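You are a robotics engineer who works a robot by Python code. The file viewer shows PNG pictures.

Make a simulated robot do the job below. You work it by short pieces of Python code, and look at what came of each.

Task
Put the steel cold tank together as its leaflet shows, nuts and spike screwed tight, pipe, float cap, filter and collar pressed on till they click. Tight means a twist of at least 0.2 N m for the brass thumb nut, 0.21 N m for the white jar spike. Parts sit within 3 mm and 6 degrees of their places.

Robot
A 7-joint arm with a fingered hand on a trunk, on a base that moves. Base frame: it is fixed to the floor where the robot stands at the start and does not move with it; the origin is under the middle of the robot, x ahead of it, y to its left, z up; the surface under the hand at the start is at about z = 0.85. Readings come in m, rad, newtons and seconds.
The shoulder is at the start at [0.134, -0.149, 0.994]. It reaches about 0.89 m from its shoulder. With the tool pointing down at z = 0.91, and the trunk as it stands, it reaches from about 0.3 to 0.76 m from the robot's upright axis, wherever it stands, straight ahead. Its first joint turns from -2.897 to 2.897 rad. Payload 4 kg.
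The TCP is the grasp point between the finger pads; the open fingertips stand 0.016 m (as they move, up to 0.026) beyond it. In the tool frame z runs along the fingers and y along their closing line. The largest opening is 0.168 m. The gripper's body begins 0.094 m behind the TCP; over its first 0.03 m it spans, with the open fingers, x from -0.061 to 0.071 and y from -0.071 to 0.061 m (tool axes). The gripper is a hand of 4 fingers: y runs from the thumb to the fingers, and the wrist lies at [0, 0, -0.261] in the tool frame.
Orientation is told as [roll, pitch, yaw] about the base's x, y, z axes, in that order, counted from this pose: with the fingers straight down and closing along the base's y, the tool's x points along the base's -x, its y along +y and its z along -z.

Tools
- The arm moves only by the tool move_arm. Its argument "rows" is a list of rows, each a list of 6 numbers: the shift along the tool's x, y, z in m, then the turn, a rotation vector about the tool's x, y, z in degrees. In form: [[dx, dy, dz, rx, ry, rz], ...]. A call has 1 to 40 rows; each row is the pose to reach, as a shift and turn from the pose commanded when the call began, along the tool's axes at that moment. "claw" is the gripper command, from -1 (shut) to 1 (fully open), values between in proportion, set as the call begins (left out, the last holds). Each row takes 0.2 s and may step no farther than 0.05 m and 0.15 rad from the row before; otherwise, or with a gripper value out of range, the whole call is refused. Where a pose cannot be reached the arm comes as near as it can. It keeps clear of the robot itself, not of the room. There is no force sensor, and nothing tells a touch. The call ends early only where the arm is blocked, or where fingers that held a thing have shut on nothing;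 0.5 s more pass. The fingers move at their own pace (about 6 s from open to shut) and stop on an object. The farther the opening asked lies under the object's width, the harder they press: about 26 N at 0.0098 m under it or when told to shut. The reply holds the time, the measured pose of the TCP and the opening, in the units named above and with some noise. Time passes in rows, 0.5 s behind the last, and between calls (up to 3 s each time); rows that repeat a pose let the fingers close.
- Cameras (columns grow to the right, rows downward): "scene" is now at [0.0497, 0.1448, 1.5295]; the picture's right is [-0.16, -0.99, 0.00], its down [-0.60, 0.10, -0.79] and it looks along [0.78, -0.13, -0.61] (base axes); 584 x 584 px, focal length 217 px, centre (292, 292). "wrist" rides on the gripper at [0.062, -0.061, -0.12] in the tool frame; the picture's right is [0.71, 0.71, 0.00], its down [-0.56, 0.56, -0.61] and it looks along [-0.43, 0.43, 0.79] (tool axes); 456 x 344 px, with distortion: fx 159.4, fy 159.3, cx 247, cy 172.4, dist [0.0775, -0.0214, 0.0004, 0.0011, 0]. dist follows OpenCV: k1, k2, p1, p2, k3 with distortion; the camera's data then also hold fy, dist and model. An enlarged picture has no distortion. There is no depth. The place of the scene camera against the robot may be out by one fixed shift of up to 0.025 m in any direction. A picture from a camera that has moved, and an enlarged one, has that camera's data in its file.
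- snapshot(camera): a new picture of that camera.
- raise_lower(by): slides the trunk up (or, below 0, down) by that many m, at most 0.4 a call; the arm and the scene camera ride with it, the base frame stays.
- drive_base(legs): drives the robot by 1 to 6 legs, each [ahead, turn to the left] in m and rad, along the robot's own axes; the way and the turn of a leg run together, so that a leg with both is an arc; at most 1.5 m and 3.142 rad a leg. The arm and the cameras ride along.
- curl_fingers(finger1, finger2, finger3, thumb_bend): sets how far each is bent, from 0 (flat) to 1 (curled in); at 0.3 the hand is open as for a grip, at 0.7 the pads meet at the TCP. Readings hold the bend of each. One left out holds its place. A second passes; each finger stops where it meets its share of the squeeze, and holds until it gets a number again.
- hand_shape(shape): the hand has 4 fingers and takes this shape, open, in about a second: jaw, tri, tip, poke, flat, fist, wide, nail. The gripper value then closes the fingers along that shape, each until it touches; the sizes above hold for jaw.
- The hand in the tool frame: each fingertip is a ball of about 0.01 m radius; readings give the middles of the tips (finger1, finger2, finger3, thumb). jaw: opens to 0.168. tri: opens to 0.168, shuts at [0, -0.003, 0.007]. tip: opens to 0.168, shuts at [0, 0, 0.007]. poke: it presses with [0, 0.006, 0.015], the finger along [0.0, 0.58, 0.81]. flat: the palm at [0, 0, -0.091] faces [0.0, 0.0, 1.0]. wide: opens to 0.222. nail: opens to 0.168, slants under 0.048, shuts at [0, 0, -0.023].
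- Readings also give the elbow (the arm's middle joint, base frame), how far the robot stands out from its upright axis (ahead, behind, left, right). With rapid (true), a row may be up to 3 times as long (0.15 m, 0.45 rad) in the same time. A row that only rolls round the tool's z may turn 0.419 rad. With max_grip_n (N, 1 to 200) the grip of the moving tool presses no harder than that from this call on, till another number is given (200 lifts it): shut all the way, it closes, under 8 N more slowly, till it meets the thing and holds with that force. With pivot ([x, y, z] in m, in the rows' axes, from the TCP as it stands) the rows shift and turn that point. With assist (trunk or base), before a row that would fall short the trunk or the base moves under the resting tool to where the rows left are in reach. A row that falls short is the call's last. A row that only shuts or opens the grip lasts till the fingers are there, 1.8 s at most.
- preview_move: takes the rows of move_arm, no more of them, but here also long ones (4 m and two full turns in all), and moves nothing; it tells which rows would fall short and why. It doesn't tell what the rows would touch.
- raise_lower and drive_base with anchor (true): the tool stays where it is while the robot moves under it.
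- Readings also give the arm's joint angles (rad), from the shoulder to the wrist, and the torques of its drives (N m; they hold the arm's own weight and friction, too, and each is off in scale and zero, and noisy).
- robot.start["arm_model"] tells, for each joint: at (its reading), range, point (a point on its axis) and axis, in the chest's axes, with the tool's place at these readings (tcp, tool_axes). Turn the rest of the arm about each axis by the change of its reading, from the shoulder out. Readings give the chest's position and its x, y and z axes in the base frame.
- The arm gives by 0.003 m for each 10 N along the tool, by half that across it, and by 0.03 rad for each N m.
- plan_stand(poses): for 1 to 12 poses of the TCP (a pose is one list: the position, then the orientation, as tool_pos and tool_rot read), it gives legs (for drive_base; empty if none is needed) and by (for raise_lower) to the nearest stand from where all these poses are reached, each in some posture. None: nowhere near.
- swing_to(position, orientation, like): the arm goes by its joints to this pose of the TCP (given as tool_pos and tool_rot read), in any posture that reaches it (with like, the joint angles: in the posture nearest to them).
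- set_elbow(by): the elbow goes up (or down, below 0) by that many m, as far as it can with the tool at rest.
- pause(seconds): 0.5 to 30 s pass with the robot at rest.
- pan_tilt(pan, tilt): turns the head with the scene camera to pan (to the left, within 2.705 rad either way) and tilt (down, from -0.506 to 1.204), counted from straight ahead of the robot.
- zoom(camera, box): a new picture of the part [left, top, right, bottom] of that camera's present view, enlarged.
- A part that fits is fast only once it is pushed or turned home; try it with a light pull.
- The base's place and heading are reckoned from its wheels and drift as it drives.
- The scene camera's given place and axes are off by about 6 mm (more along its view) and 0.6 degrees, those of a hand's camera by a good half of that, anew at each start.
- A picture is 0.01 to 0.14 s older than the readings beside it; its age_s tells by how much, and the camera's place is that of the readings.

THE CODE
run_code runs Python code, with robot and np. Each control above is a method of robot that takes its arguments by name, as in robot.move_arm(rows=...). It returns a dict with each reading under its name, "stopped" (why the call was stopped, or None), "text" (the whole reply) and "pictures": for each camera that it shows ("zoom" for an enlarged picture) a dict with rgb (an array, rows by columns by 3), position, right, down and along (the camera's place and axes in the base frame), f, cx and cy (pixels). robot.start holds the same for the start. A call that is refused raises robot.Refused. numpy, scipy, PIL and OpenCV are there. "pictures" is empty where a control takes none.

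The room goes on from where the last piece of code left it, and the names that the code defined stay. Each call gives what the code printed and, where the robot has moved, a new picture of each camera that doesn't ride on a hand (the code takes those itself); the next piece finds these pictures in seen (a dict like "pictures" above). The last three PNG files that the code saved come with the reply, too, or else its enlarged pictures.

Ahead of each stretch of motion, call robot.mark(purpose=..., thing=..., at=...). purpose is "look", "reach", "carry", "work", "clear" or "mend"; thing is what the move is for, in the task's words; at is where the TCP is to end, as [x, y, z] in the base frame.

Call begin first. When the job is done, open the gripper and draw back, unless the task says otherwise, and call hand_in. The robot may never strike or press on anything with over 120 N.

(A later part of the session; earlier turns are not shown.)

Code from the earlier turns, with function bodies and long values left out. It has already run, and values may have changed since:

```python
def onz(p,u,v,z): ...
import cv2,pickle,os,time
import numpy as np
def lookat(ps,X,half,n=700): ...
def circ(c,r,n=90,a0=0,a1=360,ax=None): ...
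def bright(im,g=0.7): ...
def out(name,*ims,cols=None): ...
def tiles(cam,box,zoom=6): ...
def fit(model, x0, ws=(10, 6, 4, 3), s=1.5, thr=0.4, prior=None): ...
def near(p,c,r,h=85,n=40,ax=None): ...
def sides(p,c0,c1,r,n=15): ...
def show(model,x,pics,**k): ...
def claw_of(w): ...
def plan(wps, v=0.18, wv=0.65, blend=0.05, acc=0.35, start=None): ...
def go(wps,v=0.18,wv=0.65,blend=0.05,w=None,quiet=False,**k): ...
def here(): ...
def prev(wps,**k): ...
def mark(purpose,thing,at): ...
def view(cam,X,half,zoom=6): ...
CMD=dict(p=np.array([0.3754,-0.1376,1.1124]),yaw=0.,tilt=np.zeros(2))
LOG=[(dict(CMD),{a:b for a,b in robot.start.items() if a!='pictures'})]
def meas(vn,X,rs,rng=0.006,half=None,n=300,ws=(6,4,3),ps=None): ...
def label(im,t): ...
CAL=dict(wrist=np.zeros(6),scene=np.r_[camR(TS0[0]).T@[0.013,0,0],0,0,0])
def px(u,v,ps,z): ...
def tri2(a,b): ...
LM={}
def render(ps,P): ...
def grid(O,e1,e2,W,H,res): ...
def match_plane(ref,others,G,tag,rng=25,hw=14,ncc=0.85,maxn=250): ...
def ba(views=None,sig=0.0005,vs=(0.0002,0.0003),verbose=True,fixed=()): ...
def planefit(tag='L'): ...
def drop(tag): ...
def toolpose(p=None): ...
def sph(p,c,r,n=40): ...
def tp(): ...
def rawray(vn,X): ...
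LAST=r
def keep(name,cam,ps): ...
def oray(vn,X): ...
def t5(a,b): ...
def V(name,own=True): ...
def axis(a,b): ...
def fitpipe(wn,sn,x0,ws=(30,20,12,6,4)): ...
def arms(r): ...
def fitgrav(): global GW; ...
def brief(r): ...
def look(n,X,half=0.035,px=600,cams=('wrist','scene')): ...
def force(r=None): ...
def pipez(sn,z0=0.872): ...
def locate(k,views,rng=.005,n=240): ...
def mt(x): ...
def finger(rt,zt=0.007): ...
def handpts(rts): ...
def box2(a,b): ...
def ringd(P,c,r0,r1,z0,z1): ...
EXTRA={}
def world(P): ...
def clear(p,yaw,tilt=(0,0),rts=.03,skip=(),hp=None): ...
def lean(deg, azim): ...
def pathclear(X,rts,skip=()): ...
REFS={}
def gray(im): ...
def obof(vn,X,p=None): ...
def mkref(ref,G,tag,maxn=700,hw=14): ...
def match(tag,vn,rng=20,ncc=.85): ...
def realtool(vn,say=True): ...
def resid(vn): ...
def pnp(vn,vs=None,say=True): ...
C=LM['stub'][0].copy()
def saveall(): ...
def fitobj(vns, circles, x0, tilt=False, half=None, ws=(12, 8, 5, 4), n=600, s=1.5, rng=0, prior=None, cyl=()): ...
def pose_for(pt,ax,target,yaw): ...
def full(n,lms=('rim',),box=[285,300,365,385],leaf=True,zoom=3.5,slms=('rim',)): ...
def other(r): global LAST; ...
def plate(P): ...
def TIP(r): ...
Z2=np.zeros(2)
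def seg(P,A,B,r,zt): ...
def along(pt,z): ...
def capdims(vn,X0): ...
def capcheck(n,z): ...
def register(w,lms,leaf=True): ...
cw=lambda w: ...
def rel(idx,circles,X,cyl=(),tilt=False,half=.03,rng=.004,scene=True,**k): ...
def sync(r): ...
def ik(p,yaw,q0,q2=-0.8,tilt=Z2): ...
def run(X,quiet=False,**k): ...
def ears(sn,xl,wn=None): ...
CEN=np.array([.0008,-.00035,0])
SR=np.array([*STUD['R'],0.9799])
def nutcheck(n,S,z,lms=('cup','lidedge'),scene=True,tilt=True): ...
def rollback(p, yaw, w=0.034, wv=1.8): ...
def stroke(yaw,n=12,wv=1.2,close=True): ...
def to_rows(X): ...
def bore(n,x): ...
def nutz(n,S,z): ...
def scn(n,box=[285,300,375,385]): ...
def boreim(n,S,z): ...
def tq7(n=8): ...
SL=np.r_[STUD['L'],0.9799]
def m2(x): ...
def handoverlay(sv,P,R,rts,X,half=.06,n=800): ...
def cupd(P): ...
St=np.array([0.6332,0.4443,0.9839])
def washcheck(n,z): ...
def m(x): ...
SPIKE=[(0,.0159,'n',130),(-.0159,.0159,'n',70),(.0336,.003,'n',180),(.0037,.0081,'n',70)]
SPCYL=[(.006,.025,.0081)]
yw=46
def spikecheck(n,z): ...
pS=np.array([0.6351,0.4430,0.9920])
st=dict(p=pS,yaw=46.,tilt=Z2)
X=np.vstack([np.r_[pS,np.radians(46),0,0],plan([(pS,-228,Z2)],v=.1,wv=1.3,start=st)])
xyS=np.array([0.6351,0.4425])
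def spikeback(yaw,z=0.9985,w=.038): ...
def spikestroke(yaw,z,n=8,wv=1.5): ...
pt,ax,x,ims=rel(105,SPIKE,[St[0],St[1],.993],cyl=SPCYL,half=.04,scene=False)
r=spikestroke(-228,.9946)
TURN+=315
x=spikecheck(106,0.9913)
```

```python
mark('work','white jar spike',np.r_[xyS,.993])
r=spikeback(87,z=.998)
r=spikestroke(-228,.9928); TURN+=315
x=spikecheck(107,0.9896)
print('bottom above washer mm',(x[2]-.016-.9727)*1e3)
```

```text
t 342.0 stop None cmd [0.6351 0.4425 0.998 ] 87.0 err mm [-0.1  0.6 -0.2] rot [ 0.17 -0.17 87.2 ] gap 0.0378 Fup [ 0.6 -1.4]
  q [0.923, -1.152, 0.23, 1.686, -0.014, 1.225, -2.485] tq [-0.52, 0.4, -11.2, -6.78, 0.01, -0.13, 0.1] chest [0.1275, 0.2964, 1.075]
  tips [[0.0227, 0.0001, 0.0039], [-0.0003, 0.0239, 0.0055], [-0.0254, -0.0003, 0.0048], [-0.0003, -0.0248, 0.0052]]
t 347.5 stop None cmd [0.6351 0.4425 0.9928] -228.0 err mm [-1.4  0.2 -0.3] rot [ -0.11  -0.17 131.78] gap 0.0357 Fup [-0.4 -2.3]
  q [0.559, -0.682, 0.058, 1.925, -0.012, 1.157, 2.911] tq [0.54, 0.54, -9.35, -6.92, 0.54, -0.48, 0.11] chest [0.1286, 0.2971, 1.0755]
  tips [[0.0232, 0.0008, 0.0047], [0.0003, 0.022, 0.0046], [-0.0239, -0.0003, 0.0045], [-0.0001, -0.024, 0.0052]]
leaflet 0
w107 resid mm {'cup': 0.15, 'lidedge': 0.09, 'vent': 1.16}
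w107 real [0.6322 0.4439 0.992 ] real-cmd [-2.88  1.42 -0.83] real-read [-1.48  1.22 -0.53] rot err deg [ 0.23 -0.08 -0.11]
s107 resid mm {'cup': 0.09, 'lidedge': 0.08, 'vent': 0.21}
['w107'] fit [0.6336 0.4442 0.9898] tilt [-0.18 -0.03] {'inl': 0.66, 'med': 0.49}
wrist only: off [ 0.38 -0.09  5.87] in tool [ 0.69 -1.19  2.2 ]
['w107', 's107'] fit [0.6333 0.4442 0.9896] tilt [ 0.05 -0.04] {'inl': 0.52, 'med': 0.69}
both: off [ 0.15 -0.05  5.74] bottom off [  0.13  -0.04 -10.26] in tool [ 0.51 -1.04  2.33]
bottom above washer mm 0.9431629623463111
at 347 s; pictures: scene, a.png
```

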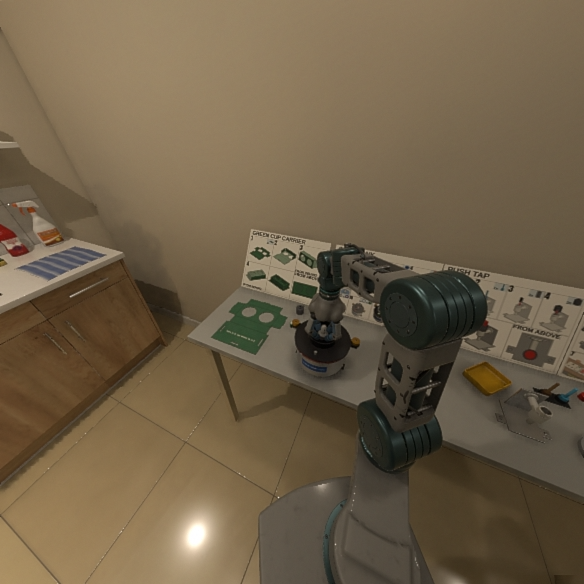

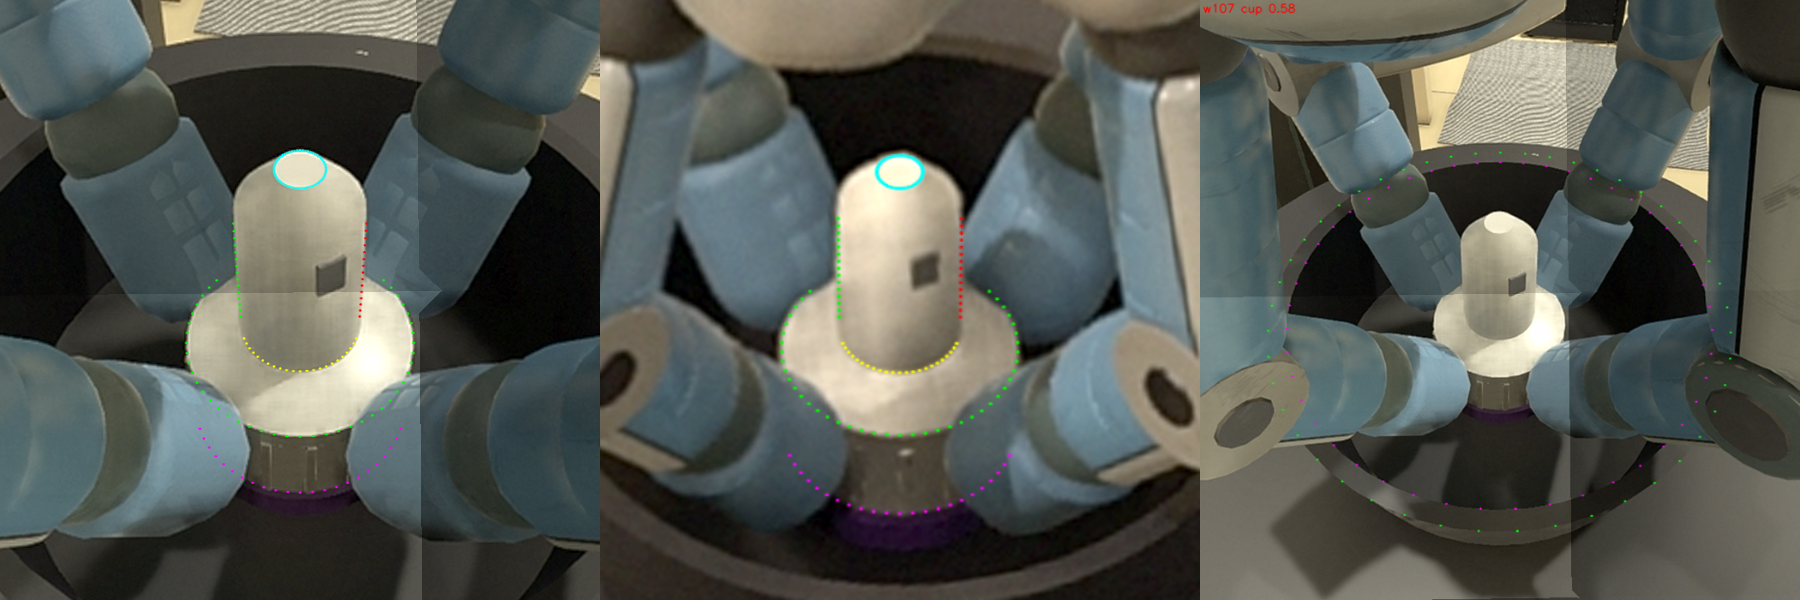

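```python
mark('work','white jar spike',np.r_[xyS,.9885])
r=spikeback(87,z=1.001,w=.043)
p=np.r_[xyS,.9925]; h=here(); t=np.r_[p,h[3:]]
r=run(np.vstack([h+(t-h)*k for k in(.15,.45,.8,1)]),claw=claw_of(.034)); print(r['fingertips'])
r=run(np.vstack([t]*3),claw=-1,max_grip_n=7); print(r['fingertips'])
pF=np.r_[xyS,.9880]; f=np.r_[pF,h[3:]]
X=np.vstack([(t+f)/2,f,plan([(pF,-75,Z2)],v=.1,wv=1.3,start=dict(p=pF,yaw=87.,tilt=Z2))])
r=run(X,claw=-1,max_grip_n=20); print(r['fingertips'])
x=spikecheck(108,0.9887)
print('bottom above washer mm',(x[2]-.016-.9727)*1e3)
```

```text
t 352.0 stop None cmd [0.6351 0.4425 1.001 ] 87.0 err mm [ 0.7 -0.6  0.8] rot [ 0.11 -0.06 87.15] gap 0.0418 Fup [-1.  1.]
  q [0.935, -1.166, 0.232, 1.672, -0.012, 1.237, -2.485] tq [-0.06, -0.32, -11.86, -6.11, 0.13, -0.08, 0.15] chest [0.1289, 0.2969, 1.0752]
  tips [[0.0309, -0.0003, 0.0064], [0.0003, 0.0311, 0.0077], [-0.0306, -0.0001, 0.0067], [0.0001, -0.0305, 0.007]]
t 353.2 stop None cmd [0.6351 0.4425 0.9925] 87.0 err mm [-0.2 -0.6 -0.4] rot [ 0.29 -0.06 87.03] gap 0.0331 Fup [-0.5  0.6]
  q [0.939, -1.171, 0.244, 1.691, -0.01, 1.21, -2.482] tq [-0.47, -0.29, -11.75, -6.18, 0.15, 0.03, 0.16] chest [0.1289, 0.2969, 1.0753]
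[[0.0265, 0.0007, 0.0076], [0.0002, 0.0266, 0.0067], [-0.0267, 0.0004, 0.0068], [-0.0001, -0.0256, 0.0068]]
t 354.4 stop None cmd [0.6351 0.4425 0.9925] 87.0 err mm [-0.3 -0.2 -0.7] rot [ 0.29 -0.17 87.09] gap 0.0278 Fup [-1.1 -0.5]
  q [0.939, -1.171, 0.244, 1.691, -0.012, 1.208, -2.48] tq [0.44, 0.13, -11.98, -6.51, 0.1, 0.02, 0.15] chest [0.129, 0.297, 1.0752]
[[0.023, -0.0003, 0.0068], [0.0004, 0.023, 0.0067], [-0.0236, 0.0007, 0.0069], [0.0004, -0.0233, 0.006]]
t 357.9 stop None cmd [0.6351 0.4425 0.988 ] -75.0 err mm [0.1 0.  0.9] rot [  0.17   0.11 -74.48] gap 0.0283 Fup [3.3 3.2]
  q [0.805, -1.016, 0.173, 1.792, -0.003, 1.175, 0.309] tq [0.57, 0.95, -9.48, -5.43, 0.51, -0.55, 0.18] chest [0.1269, 0.2968, 1.074]
[[0.0223, -0.0004, 0.0054], [-0.0003, 0.0221, 0.0053], [-0.0221, -0.0005, 0.0061], [0.0002, -0.0224, 0.0063]]
leaflet 51
w108 resid mm {'cup': 0.03, 'lidedge': 0.08, 'vent': 0.09}
w108 real [0.6336 0.4437 0.9895] real-cmd [-1.47  1.21  1.53] real-read [-1.57  1.21  0.63] rot err deg [ 0.24 -0.    0.49]
s108 resid mm {'cup': 0.14, 'lidedge': 0.08, 'vent': 0.38}
['w108'] fit [0.6329 0.4445 0.989 ] tilt [ 0.45 -0.18] {'inl': 0.6, 'med': 0.58}
wrist only: off [-0.28  0.19  5.13] in tool [ 0.94 -0.47  0.5 ]
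['w108', 's108'] fit [0.633  0.4444 0.9889] tilt [ 0.53 -0.17] {'inl': 0.5, 'med': 0.59}
both: off [-0.2   0.14  5.02] bottom off [ -0.35   0.19 -10.98] in tool [ 0.87 -0.41  0.61]
bottom above washer mm 0.22004998287805666
at 358 s; pictures: scene, a.png
```

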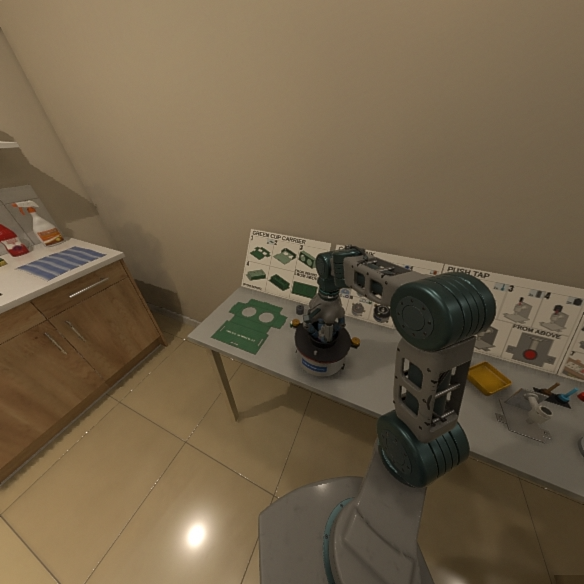

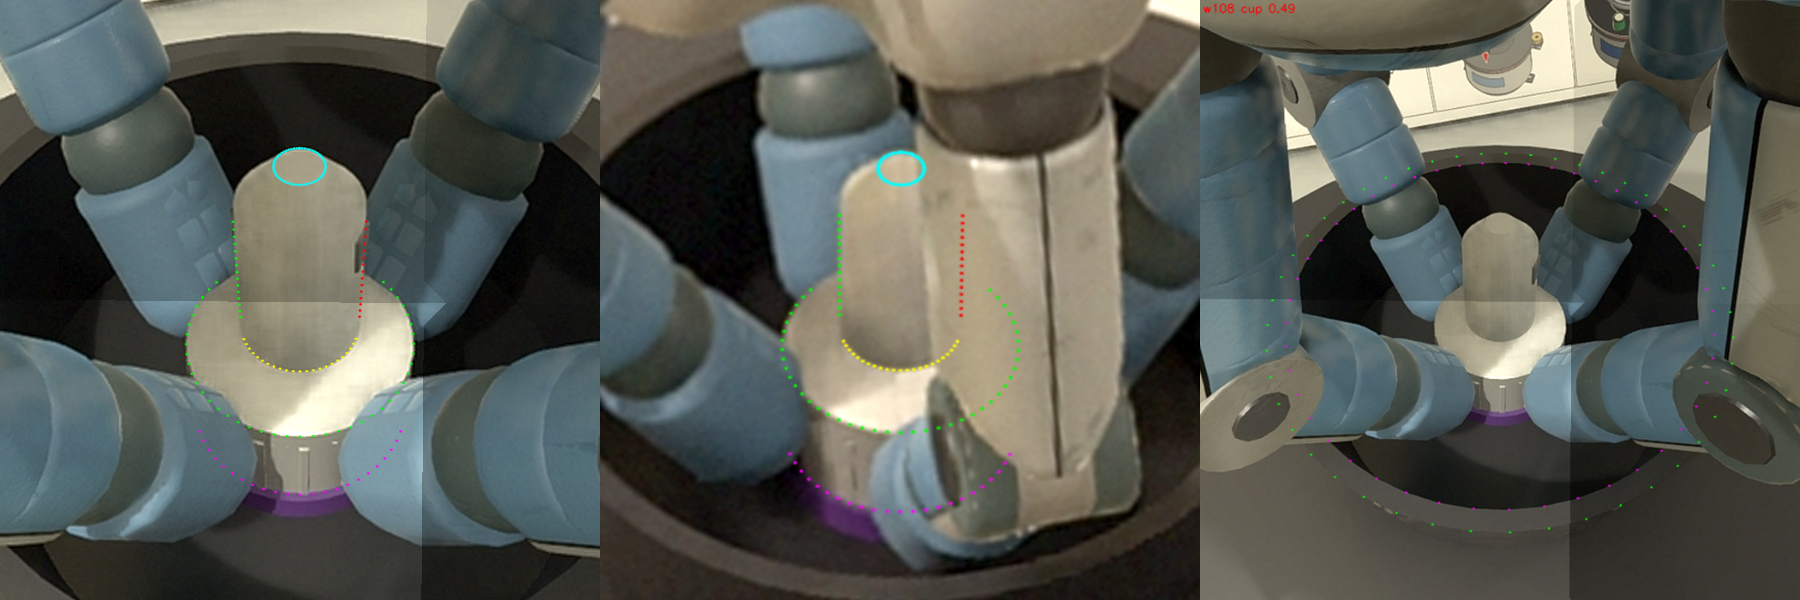

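```python
def tankturn(n):
    s='s%s'%n; keep(s,'scene',tiles('scene',[280,300,375,385])); CAL[('view',s)]=CAL[('view','s108')]
    o=[]
    for S in(SR,SL):
        x,i,im,q=meas(s,[S[0],S[1],.9814],[.0134],rng=.012); o.append(x[:2])
    d=o[1]-o[0]; d0=SL[:2]-SR[:2]; a=np.degrees(np.arctan2(d[1],d[0])-np.arctan2(d0[1],d0[0]))
    print('  tank turn deg',round(a,2),'nut offs',np.round((o[0]-SR[:2])*1e3,1),np.round((o[1]-SL[:2])*1e3,1)); return a
a0=tankturn('109')
pF=np.r_[xyS,.9866]; mark('work','white jar spike',pF)
k=0
while LAST['joint torques'][6]<0.46 and CMD['yaw']>-200:
    go([(pF,CMD['yaw']-(18 if LAST['joint torques'][6]<.23 else 10),Z2)],v=.1,wv=0.6); k+=1
    if abs(tankturn('109_%d'%k)-a0)>2: break
x=spikecheck(110,0.9884); print(LAST['fingertips'])
print('bottom above washer mm',(x[2]-.016-.9727)*1e3)
```

```text
tank turn deg 0.01 nut offs [-0.3 -0. ] [-0.4 -0.4]
t 359.2 stop None cmd [0.6351 0.4425 0.9866] -93.0 err mm [ 0.4 -0.1  1.9] rot [ -0.11   0.34 -92.76] gap 0.0285 Fup [7.7 4.4]
  q [0.773, -0.972, 0.159, 1.812, -0.009, 1.169, 0.62] tq [0.66, 1.38, -7.77, -5.09, 0.51, -0.4, 0.18] chest [0.1267, 0.2968, 1.0741]
  tank turn deg -0.0 nut offs [-0.5  0. ] [-0.6 -0.5]
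t 360.4 stop None cmd [0.6351 0.4425 0.9866] -111.0 err mm [0.4 0.  2. ] rot [   0.      0.23 -110.75] gap 0.0285 Fup [5.3 3.7]
  q [0.74, -0.93, 0.14, 1.836, -0.01, 1.162, 0.925] tq [0.33, 0.98, -8.39, -5.27, 0.33, 0.0, 0.28] chest [0.1271, 0.2968, 1.074]
  tank turn deg -0.02 nut offs [-0.4 -0. ] [-0.4 -0.5]
t 361.4 stop None cmd [0.6351 0.4425 0.9866] -121.0 err mm [0.4 0.  2. ] rot [   0.17    0.   -120.26] gap 0.0285 Fup [6.1 6.9]
  q [0.719, -0.909, 0.131, 1.847, 0.007, 1.161, 1.079] tq [0.98, 0.69, -8.02, -4.36, 0.63, 0.08, 0.35] chest [0.1269, 0.2968, 1.0741]
  tank turn deg -0.02 nut offs [-0.5  0. ] [-0.5 -0.4]
t 362.3 stop None cmd [0.6351 0.4425 0.9866] -131.0 err mm [ 0.6 -0.2  1.9] rot [   0.17    0.11 -130.  ] gap 0.0281 Fup [7.3 5.7]
  q [0.756, -0.958, 0.15, 1.827, 0.005, 1.161, 1.262] tq [0.47, 1.24, -7.81, -4.7, 0.48, 0.15, 0.39] chest [0.128, 0.2964, 1.0768]
  tank turn deg -0.01 nut offs [-0.4 -0.1] [-0.5 -0.6]
t 363.2 stop None cmd [0.6351 0.4425 0.9866] -141.0 err mm [0.4 1.1 2.5] rot [   0.06    0.06 -139.57] gap 0.0283 Fup [5.  3.5]
  q [0.738, -0.932, 0.141, 1.84, 0.0, 1.159, 1.428] tq [0.36, 1.08, -8.51, -5.32, 0.54, 0.08, 0.64] chest [0.1281, 0.2963, 1.0768]
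  tank turn deg -0.0 nut offs [-0.4 -0. ] [-0.5 -0.5]
leaflet 17
w110 resid mm {'cup': 0.18, 'lidedge': 0.07, 'vent': 1.19}
w110 real [0.6328 0.4439 0.9896] real-cmd [-2.28  1.43  2.98] real-read [-2.68  0.33  0.48] rot err deg [ 0.3  -0.09  1.25]
s110 resid mm {'cup': 0.2, 'lidedge': 1.06, 'vent': 0.46}
['w110'] fit [0.6334 0.4452 0.9898] tilt [ 0.07 -0.4 ] {'inl': 0.63, 'med': 0.58}
wrist only: off [0.17 0.92 5.87] in tool [ 1.25 -0.64 -0.18]
['w110', 's110'] fit [0.6332 0.4445 0.9887] tilt [ 0.36 -0.8 ] {'inl': 0.47, 'med': 0.9}
both: off [-0.05  0.22  4.83] bottom off [ -0.15   0.45 -11.17] in tool [ 0.63 -0.24  0.86]
[[0.0223, -0.0004, 0.0054], [-0.0003, 0.0221, 0.0053], [-0.0221, -0.0005, 0.0061], [0.0002, -0.0224, 0.0063]]
bottom above washer mm 0.030094318330231573
at 363 s; pictures: scene, a.png
```

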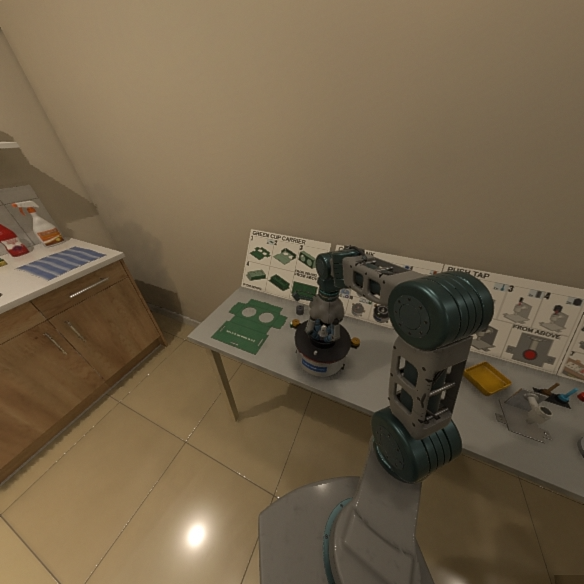

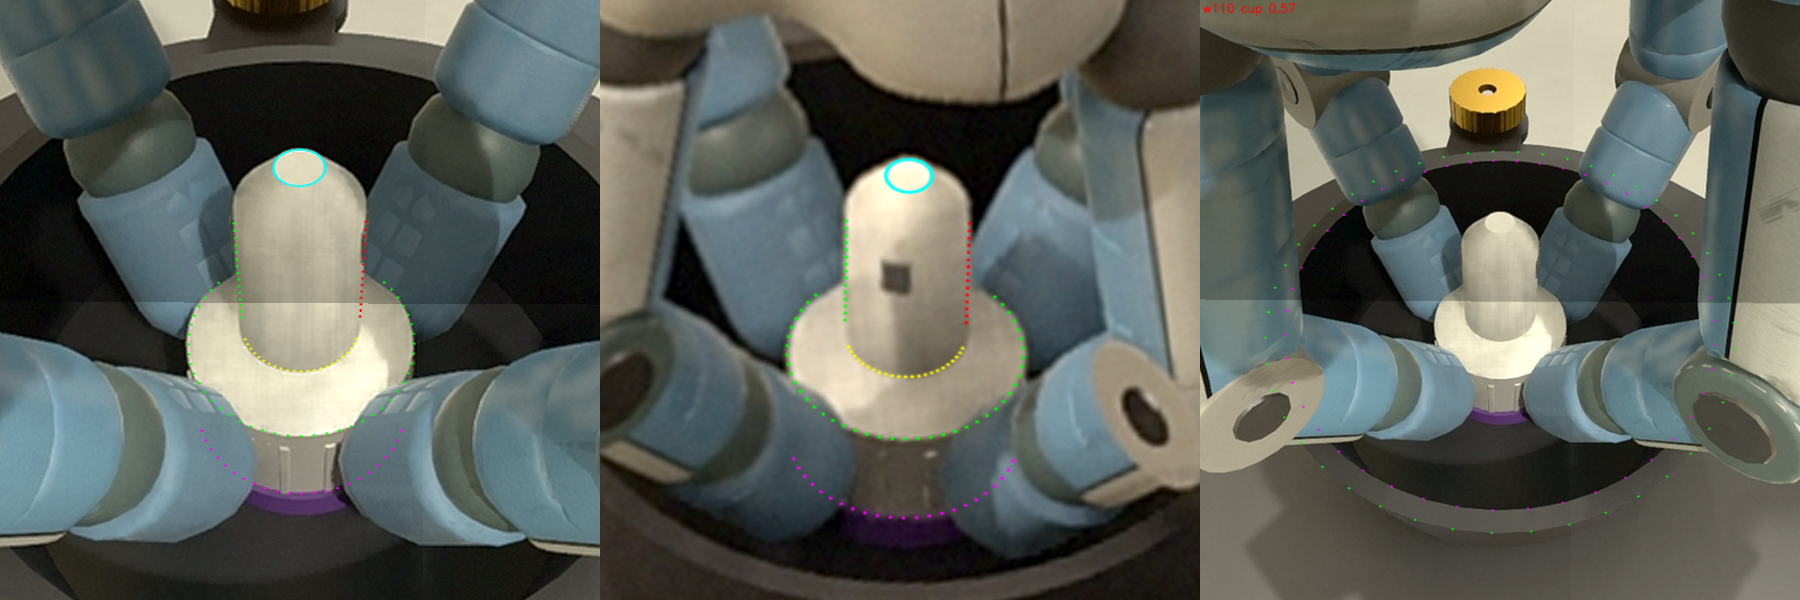

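```python
ref,G,A,Cn,RO,hw=REFS['L']; print(ref,G.shape,G[0,0],G[0,-1],G[-1,0])
im=bright(render(V(ref),G)); h,w=im.shape[:2]
out('a.png',cv2.resize(im,(1600,int(1600*h/w))))
F0=LM['filter'][0].copy()
keep('s111','scene',view('scene',F0,.13)); CAL[('view','s111')]=CAL[('view','s110')]
out('b.png',bright(lookat(V('s111'),F0,.13,900)['rgb']),bright(lookat(V('s111'),F0-[0,0,.01],.025,600)['rgb']))
for c,r in LOG:
    if 60<r['time']<106: print(np.round(c['p'],4),round(c['yaw'],1),np.round(np.degrees(c['tilt']),1),r['time'],r['shape'],r['finger_gap'],np.round(np.array(r['fingertips'])[:,2]*1e3,1),force(r))
```

```text
s1 (400, 2250, 3) [1.163  0.9362 1.129 ] [ 0.7884 -0.8236  1.129 ] [1.0083 0.9691 0.8517]
[0.6458 0.4991 0.9924] 77.7 [0.1 0.6] 63.2 tip 0.0193 [4.8 5.7 3.9 5.7] [-0.7  0.8]
[0.6475 0.4991 0.9554] 77.7 [0.1 0.6] 65.1 tip 0.0193 [4.8 5.7 3.9 5.7] [-0.3  0.4]
[0.6475 0.4991 0.9554] 77.7 [0.1 0.6] 66.4 tip 0.0297 [-7.9  6.1 -9.5  7.2] [0.1 0.2]
[ 0.6317 -0.2066  0.915 ] 28.0 [0. 0.] 72.5 tip 0.0296 [-13.1   6.1 -12.5   7.2] [-0.2  0.6]
[ 0.6344 -0.2066  0.8712] 28.0 [0. 0.] 74.3 tip 0.0255 [-12.4   7.2 -12.7   7.9] [ 0.2 -1.2]
[ 0.633  -0.207   0.8708] 28.0 [0. 0.] 75.0 tip 0.024 [-11.7   3.9 -11.2   4.9] [-0.5  0.9]
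[ 0.633  -0.207   0.8693] 28.0 [0. 0.] 75.7 tip 0.0217 [-11.7   6.8 -12.    6.8] [ 0.2 -1. ]
[ 0.6325 -0.2072  0.8681] 28.0 [0. 0.] 77.6 tip 0.0123 [1.8 5.5 2.  6.3] [0.2 0. ]
[0.6472 0.5002 0.9805] 77.7 [0.3 0.1] 84.1 tip 0.0123 [2.2 5.5 2.6 6.3] [-0.  -1.4]
[0.6467 0.4992 0.9635] 77.7 [-0.9 -0.5] 85.5 tip 0.0123 [2.2 5.5 2.6 6.3] [-0.3  0.7]
[0.6459 0.5    0.9555] 77.7 [-0.9 -0.5] 87.1 tip 0.0123 [2.2 5.5 2.6 6.3] [ 0.2 -1.5]
[0.6459 0.5    0.947 ] 77.7 [-0.9 -0.5] 88.6 tip 0.0123 [4.  5.5 4.6 4.6] [9.3 9. ]
[0.6459 0.5    0.944 ] 77.7 [-0.9 -0.5] 89.5 tip 0.0123 [4.  5.5 4.6 4.6] [11.4 10.7]
[0.6459 0.5    0.9565] 77.7 [-0.9 -0.5] 90.7 tip 0.0122 [4.  6.5 4.6 4.6] [ 0.8 -0.1]
[0.6461 0.5002 0.9635] 77.7 [-0.9  0.7] 91.7 tip 0.0121 [4.  6.5 5.4 6. ] [ 0.9 -0.3]
[0.6465 0.5002 0.952 ] 77.7 [-0.9  0.7] 93.0 tip 0.012 [4.  6.5 5.4 6. ] [0.4 2. ]
[0.6465 0.5002 0.938 ] 77.7 [-0.9  0.7] 94.4 tip 0.014 [4.  5.2 5.4 4.8] [17.6 16.5]
[0.6465 0.5002 0.9478] 77.7 [-0.9  0.7] 95.5 tip 0.0139 [4.  5.2 5.4 5.8] [0.8 0.7]
[0.6465 0.5002 0.9501] 77.7 [-0.9  0.7] 96.2 tip 0.0136 [4.  6.3 5.4 5.2] [0.2 1.9]
[0.6465 0.5004 0.9592] 77.7 [-0.9  0.7] 97.0 tip 0.0136 [4.  6.3 5.4 5.2] [0.3 0.9]
[0.6468 0.4998 0.948 ] 77.7 [-0.9  0.7] 98.2 tip 0.0136 [4.  6.3 5.4 5.2] [ 0.8 -0. ]
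[0.6468 0.4998 0.9385] 77.7 [-0.9  0.7] 99.2 tip 0.014 [4.  4.1 5.4 5.2] [16.7 15.8]
[0.6468 0.4998 0.9458] 77.7 [-0.9  0.7] 100.1 tip 0.0136 [4.  5.6 5.4 5.2] [3.1 4.9]
[0.6468 0.4998 0.9515] 77.7 [-0.9  0.7] 102.7 tip 0.0124 [-8.7  7.4 -8.9  5.9] [-2.4 -0.3]
[0.6468 0.4998 0.9515] 77.7 [-0.9  0.7] 103.8 tip 0.0279 [-12.2   6.2 -11.9   6.9] [ 0.4 -0.4]
at 363 s; pictures: a.png, b.png
```

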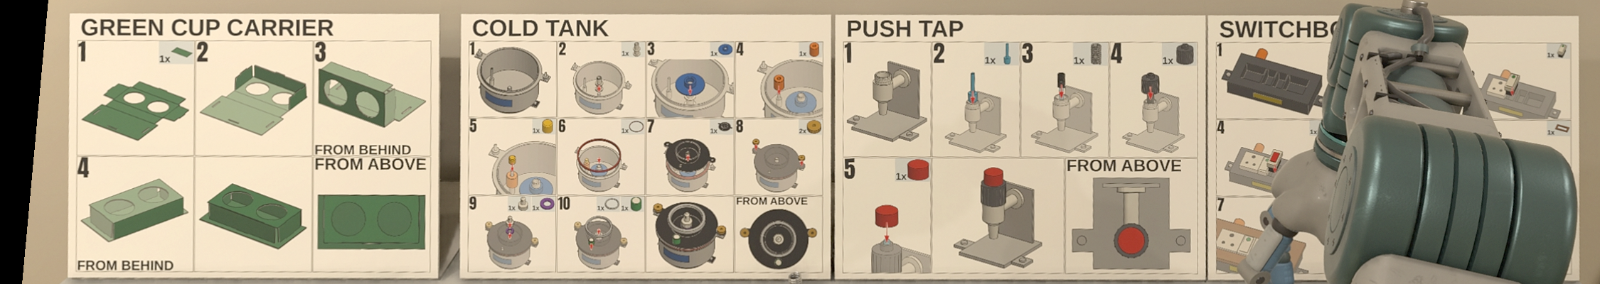

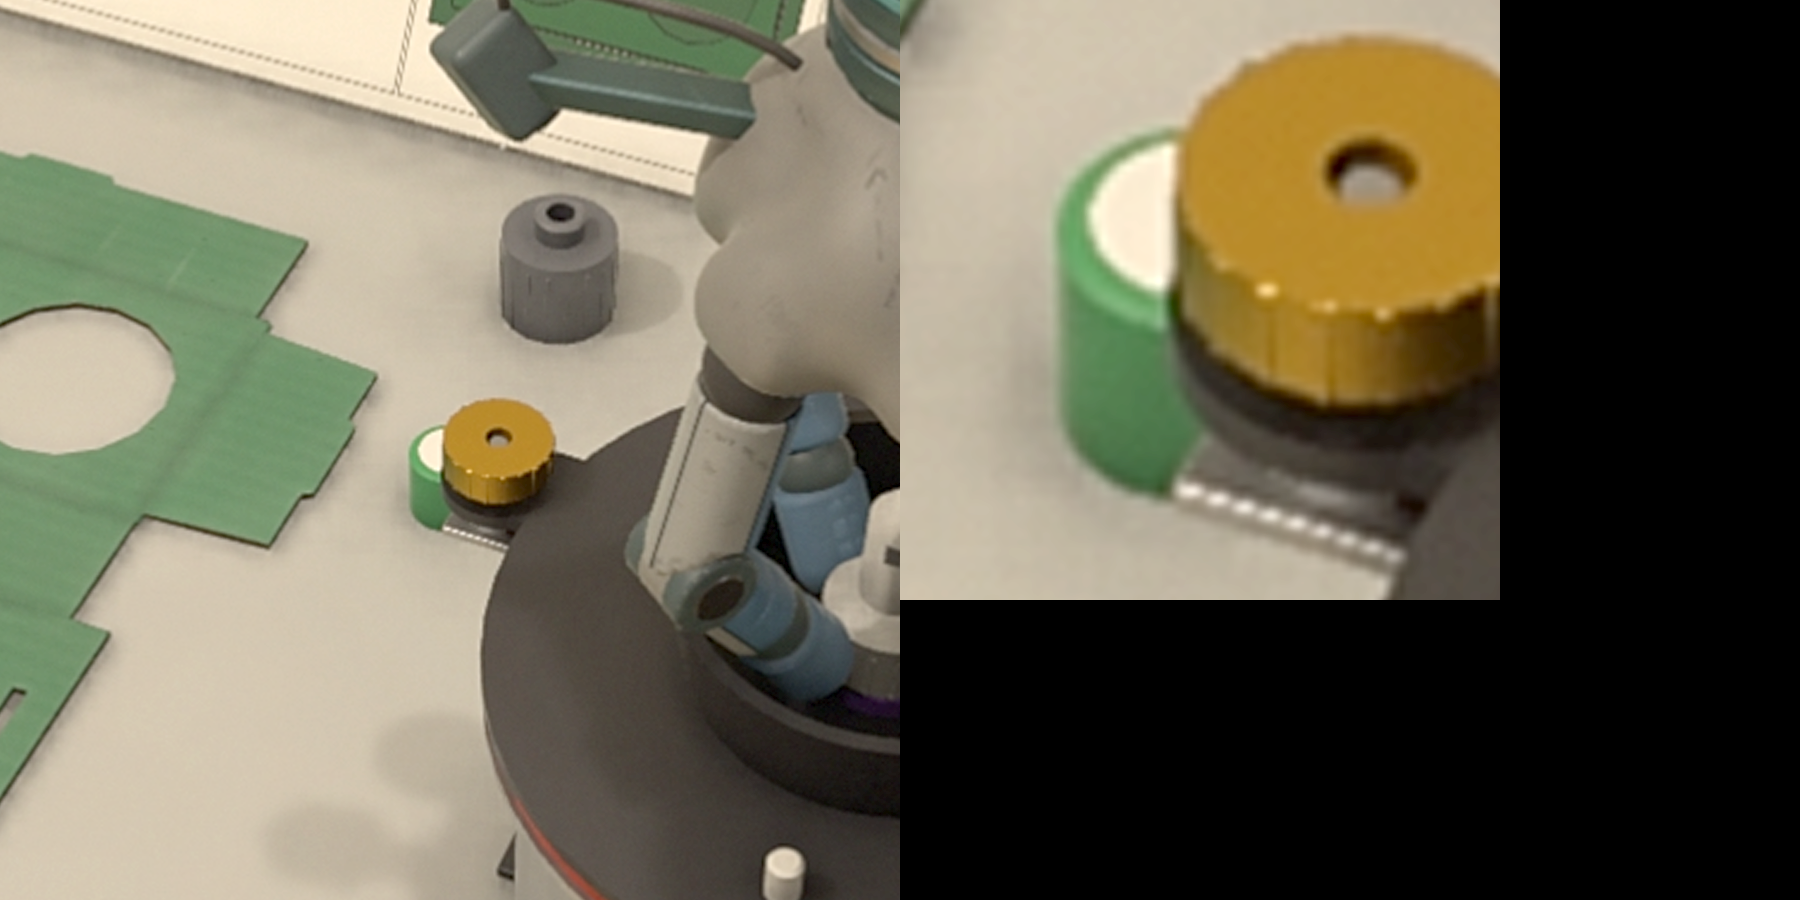

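```python
EXTRA['spike']=lambda P:np.minimum(ringd(P,C,-1,.0168,.96,.991),ringd(P,C,-1,.0083,.96,1.0225))
q=lookat(V('s111'),F0,.13,900); KN=onz(q,558,306,.852); print('knob',KN)
EXTRA['knob']=lambda P:ringd(P,KN,-1,.019,.85,.89)
for y in(-100,-112,-125,-140): print(y,[clear(F0+[0,0,dz],y,rts=.027) for dz in(.003,.03,.06,.09)])
p0=CMD['p'].copy(); pre=F0+[.002,-.001,.036]; yw=-112
h=here(); t=np.r_[xyS,1.001,h[3:]]
X=plan([(np.r_[xyS,1.065],-138,Z2),(np.r_[pre[:2],1.05],-116,Z2),(pre,yw,Z2)],v=.16,wv=.6,blend=.03)
print(len(X),pathclear(X[3:],.028),np.round(X[:4,:3],4))
prev([(np.r_[xyS,1.065],-138,Z2),(np.r_[pre[:2],1.05],-116,Z2),(pre,yw,Z2),(pre-[0,0,.035],yw,Z2)])
assert pathclear(X[3:],.028)[0]>5
mark('clear','white jar spike',np.r_[xyS,1.065])
r=run(np.array([np.r_[xyS,.9895,h[3:]],np.r_[xyS,.993,h[3:]]]),claw=claw_of(.037),max_grip_n=200); print(r['fingertips'])
assert np.abs(np.array(r['fingertips'])[:,:2]).max(1).min()>.026
mark('reach','green filter',pre)
r=go([(np.r_[xyS,1.065],-138,Z2),(np.r_[pre[:2],1.05],-116,Z2),(pre,yw,Z2)],v=.16,wv=.6,blend=.03)
```

```text
knob [0.8618 0.5568 0.852 ]
-100 [(17.8, 'knob', 'dist1'), (29.4, 'lid', 'knuckle3'), (28.8, 'nutL', 'knuckle3'), (36.7, 'nutL', 'knuckle3')]
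-112 [(19.4, 'knob', 'dist1'), (32.0, 'flange', 'knuckle2'), (33.2, 'lid', 'knuckle2'), (46.2, 'nutL', 'knuckle3')]
-125 [(24.8, 'knob', 'dist1'), (28.3, 'flange', 'knuckle2'), (29.7, 'lid', 'knuckle2'), (44.4, 'lid', 'dist2')]
-140 [(30.8, 'lid', 'palm'), (25.8, 'lugL', 'knuckle2'), (25.0, 'nutL', 'knuckle2'), (33.9, 'nutL', 'knuckle2')]
15 (23.1, 'spike', 'dist2', [0.665, 0.47, 1.061]) [[0.6351 0.4425 0.9931]
 [0.6351 0.4425 1.0125]
 [0.6355 0.4429 1.0423]
 [0.6499 0.4564 1.0624]]
every row is in reach
fingertips at the last pose, as now bent (base frame): [[0.783, 0.593, 0.869], [0.795, 0.565, 0.869], [0.766, 0.553, 0.869], [0.754, 0.581, 0.869]]
t 364.0 stop None cmd [0.6351 0.4425 0.993 ] -141.0 err mm [-0.3  0.2  0.5] rot [  -0.06    0.06 -141.  ] gap 0.0342 Fup [-1.   0.7]
  q [0.735, -0.923, 0.134, 1.831, 0.0, 1.176, 1.443] tq [-0.46, 0.04, -10.54, -6.11, 0.06, 0.05, 0.16] chest [0.1285, 0.2964, 1.0768]
[[0.0267, -0.0005, 0.0071], [0.0012, 0.0255, 0.0075], [-0.0261, 0.0004, 0.0068], [-0.0004, -0.0255, 0.0061]]
Traceback (most recent call last):
  File "code170", line 13, in <module>
    assert np.abs(np.array(r['fingertips'])[:,:2]).max(1).min()>.026
           ^^^^^^^^^^^^^^^^^^^^^^^^^^^^^^^^^^^^^^^^^^^^^^^^^^^^^^^^^
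AssertionError
at 364 s; pictures: scene
```

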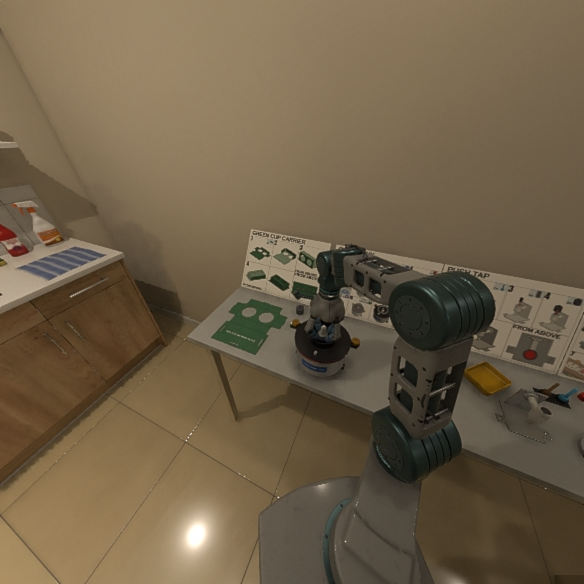

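```python
mark('reach','green filter',pre)
r=go([(np.r_[xyS,1.065],-141,Z2),(np.r_[pre[:2],1.05],-116,Z2),(pre,yw,Z2)],v=.16,wv=.6,blend=.03); print(r['fingertips'],r['bend'])
keep('w112','wrist',tiles('wrist',[0,0,456,344],3.5))
ims=register('w112',('filter',))
vs=('w112','s111','s6','s63')
qs=[lookat(V(v),F0-[0,0,.01],.025,450) for v in vs]
def m(x):
    c=np.r_[x[:2],0]; L=[]
    for q in (qs[0],qs[2]):
        L+=[(q,circ(c+[0,0,x[2]],x[3],50)),(q,near(q,c+[0,0,x[5]],x[4],60,24))]+[(q,s) for s in sides(q,c+[0,0,.855],c+[0,0,.870],x[4])]
    return L
xf,i=fit(m,[*F0,.0091,.0115,.852],ws=(12,8,5,4)); print(xf,i)
out('a.png',*show(m,xf,qs))
```

```text
t 367.3 stop None cmd [0.7745 0.573  0.9097] -112.0 err mm [ 1.1  0.6 -1.7] rot [  -0.17   -0.11 -112.24] gap 0.0374 Fup [-0.7  1.3]
  q [0.422, -0.614, 0.838, 1.051, -0.005, 1.255, 0.949] tq [0.35, -0.54, -17.9, -6.06, -0.03, -0.03, 0.17] chest [0.1277, 0.2967, 1.0745]
[[0.0281, -0.0004, 0.0066], [0.0, 0.0284, 0.0078], [-0.0277, 0.0005, 0.0076], [0.0, -0.0266, 0.0064]] [0.61, 0.61, 0.61, 0.61]
leaflet 2
w112 resid mm {'filter': 0.08}
w112 real [0.7728 0.5732 0.9079] real-cmd [-1.61  0.16 -1.77] real-read [-2.76 -0.43 -0.08] rot err deg [ 0.06  0.08 -0.25]
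[0.7724 0.574  0.8737 0.009  0.0114 0.8506] {'inl': 0.58, 'med': 0.55}
at 367 s; pictures: scene, a.png
```

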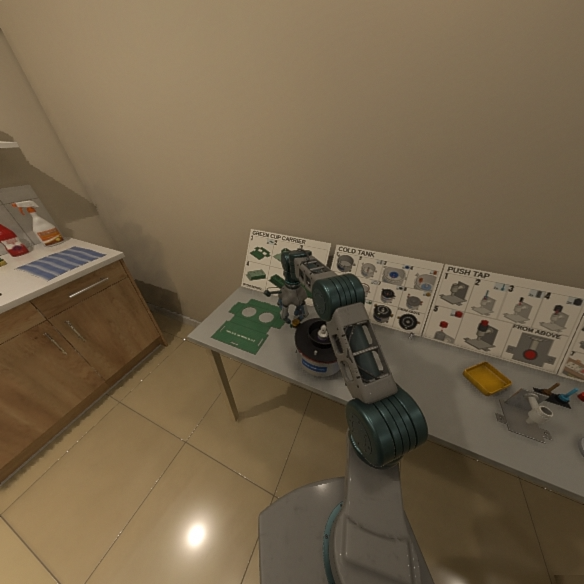

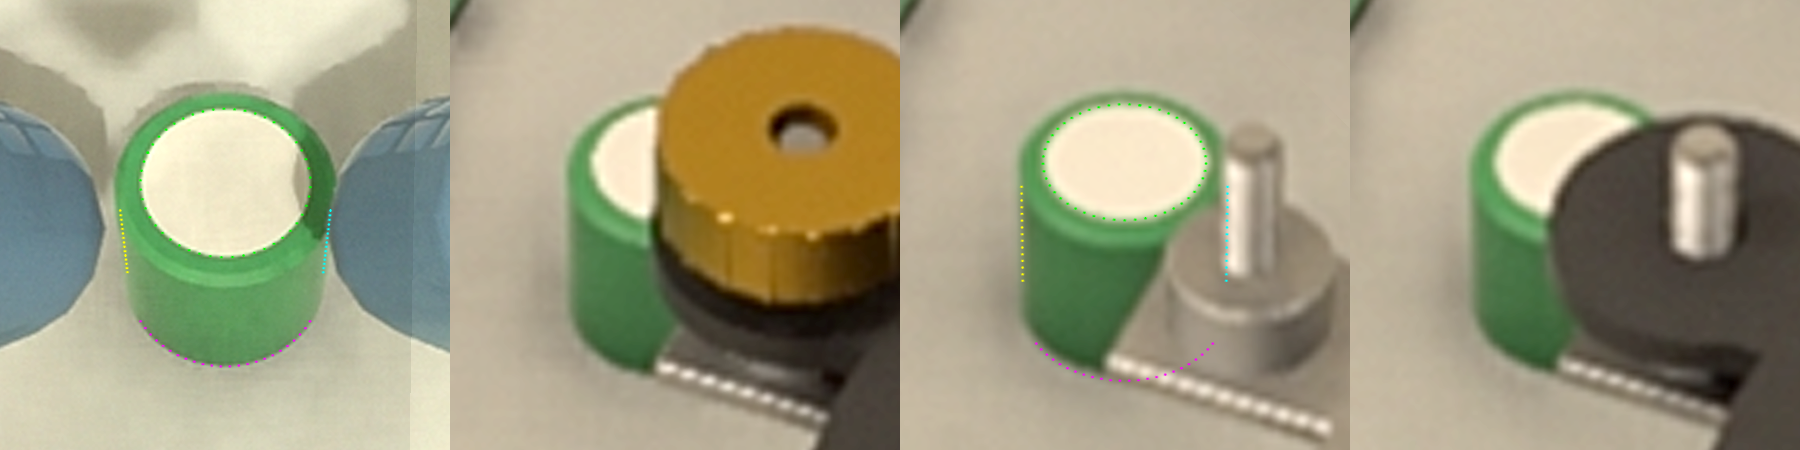

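```python
mark('reach','green filter',CMD['p'])
r=other(robot.curl_fingers(finger2=1.0)); print(r['text'])
P,R=realtool('w112',False); Xh=P+R@np.array([0,0,-.04])
keep('s113','scene',view('scene',Xh,.1)); CAL[('view','s113')]=CAL[('view','s110')]
keep('w113','wrist',tiles('wrist',[0,0,456,344],3.5)); register('w113',('filter',))
rts=[(np.hypot(*t[:2]),t[2]) for t in r['fingertips']]
out('a.png',handoverlay('s113',P,R,rts,Xh,half=.1,n=900),bright(lookat(V('w113'),Xh,.1,900)['rgb']))
```

```text
t 368.6 stop None cmd [0.7745 0.573  0.9097] -112.0 err mm [ 0.1  0.9 -1.5] rot [  -0.06    0.   -112.24] gap 0.0248 Fup [0.5 0.2]
  q [0.424, -0.616, 0.836, 1.052, -0.005, 1.255, 0.951] tq [-0.05, 0.02, -17.27, -6.37, 0.06, 0.06, 0.1] chest [0.1276, 0.2967, 1.0745]
  tips [[0.0281, -0.0004, 0.0066], [-0.0001, -0.0101, -0.0136], [-0.0277, 0.0005, 0.0076], [0.0003, -0.0284, 0.0064]] [0.61, 0.82, 0.61, 0.61]
time: 368.6
tool_pos: [0.7746, 0.5739, 0.9082]
tool_rot: [-0.001, 0.0, -1.959]
finger_gap: 0.0248
shape: fingers
bend: [0.61, 0.82, 0.61, 0.61]
fingertips: [[0.0281, -0.0004, 0.0066], [-0.0001, -0.0101, -0.0136], [-0.0277, 0.0005, 0.0076], [0.0003, -0.0284, 0.0064]]
joint angles: [0.424, -0.616, 0.836, 1.052, -0.005, 1.255, 0.951]
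joint torques: [-0.05, 0.02, -17.27, -6.37, 0.06, 0.06, 0.1]
elbow: [0.5337, 0.4219, 1.2214]
trunk travel left (down, up): [-0.559, 0.031]
robot x, y, heading: [0.1282, 0.2967, 0.37]
stands out: [0.764, 0.257, 0.267, 0.267]
chest position: [0.1276, 0.2967, 1.0745]
chest axes: [[0.934, 0.3572, -0.0001], [-0.3572, 0.934, 0.0], [0.0, 0.0001, 1.0]]
head pan, tilt: [-0.164, 0.653]
leaflet 2
w113 resid mm {'filter': 0.07}
w113 real [0.7728 0.5732 0.9091] real-cmd [-1.61  0.23 -0.55] real-read [-1.76 -0.67  0.94] rot err deg [ 0.17  0.08 -0.29]
at 369 s; pictures: scene, a.png
```

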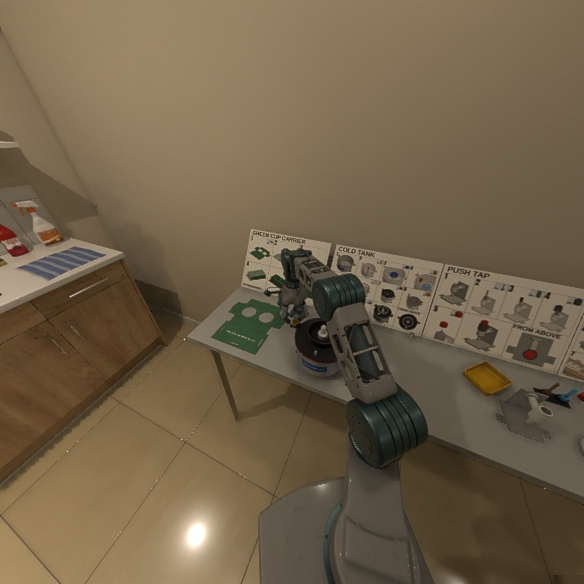

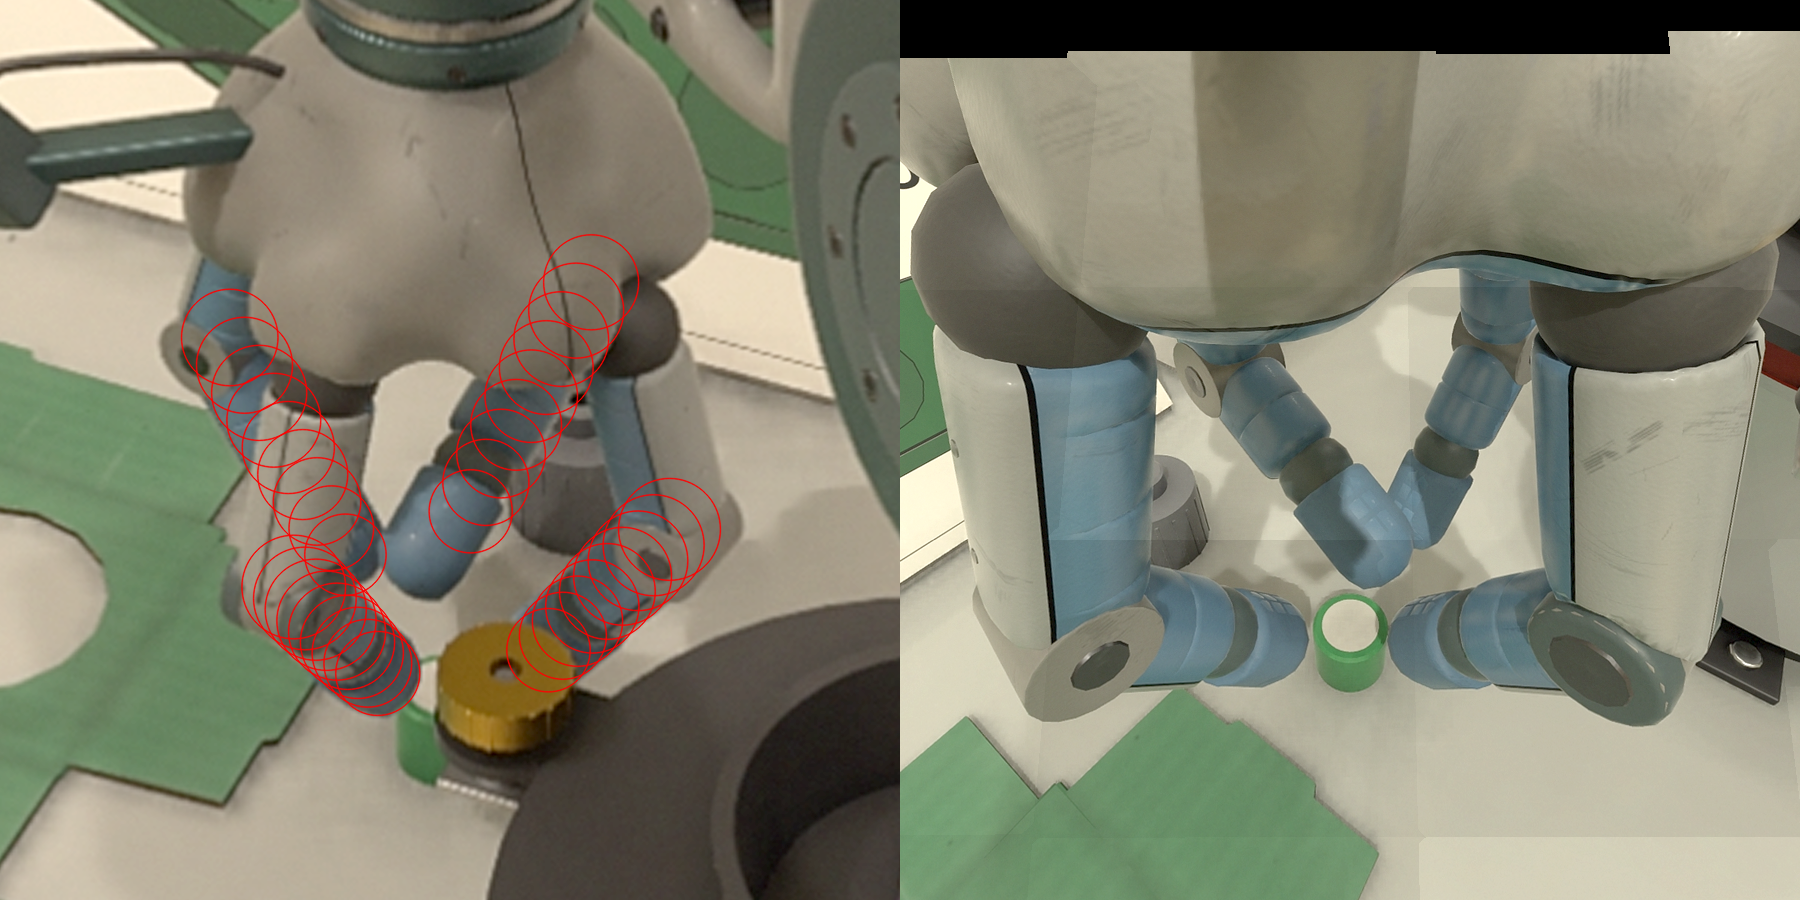

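```python
FIL=[(0,.009,'n',180),(-.0012,.0114,'f',80),(-.0225,.0114,'n',60)]; FCYL=[(-.019,-.004,.0114)]
x,i1=fitobj(['w113'],FIL,F0,half=.03,cyl=FCYL); P,R=realtool('w113'); off=x[:3]-P-R@CEN; print('world off',np.round(off*1e3,2))
x,_=fitobj(['w113'],FIL,F0,half=.03,cyl=FCYL,prior=[1,1,1e-5]); off2=x[:3]-P-R@CEN; print('fixed z',np.round(off2*1e3,2))
g=CMD['p']+np.r_[off2[:2]*.8,off2[2]+.001]
mark('reach','green filter',g)
r=go([(g,yw,Z2)],v=.05); print(r['fingertips'],r['bend'])
BIAS=np.array([-.0016,.0002,-.0006])
pt,ax,x,ims=rel(114,FIL,F0,cyl=FCYL,half=.04); out('a.png',i1[0],*ims)
```

```text
['w113'] fit [0.7716 0.576  0.8781] tilt [] {'inl': 0.54, 'med': 0.83}
w113 real [0.7728 0.5732 0.9091] real-cmd [-1.61  0.23 -0.55] real-read [-1.76 -0.67  0.94] rot err deg [ 0.17  0.08 -0.29]
world off [ -1.22   1.9  -31.05]
['w113'] fit [0.7724 0.574  0.8737] tilt [] {'inl': 0.49, 'med': 0.53}
fixed z [ -0.47  -0.11 -35.45]
t 370.1 stop None cmd [0.7741 0.5729 0.8752] -112.0 err mm [ 0.4  1.2 -0.2] rot [  -0.06    0.   -112.24] gap 0.0248 Fup [-0.3  1.4]
  q [0.433, -0.628, 0.878, 1.094, -0.003, 1.171, 0.953] tq [0.24, -0.25, -17.85, -5.91, -0.01, -0.01, 0.11] chest [0.1277, 0.2967, 1.0745]
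[[0.0281, -0.0004, 0.0066], [0.0, -0.024, -0.0457], [-0.0277, 0.0005, 0.0076], [0.0003, -0.0284, 0.0064]] [0.61, 0.97, 0.61, 0.6]
['w114'] fit [0.7722 0.5749 0.8731] tilt [] {'inl': 0.62, 'med': 0.74}
in tool mm [ 1.51 -0.95  1.57] axis deg [-0.05 -0.19] world off [-0.29  0.88 -1.57]
at 370 s; pictures: scene, a.png
```

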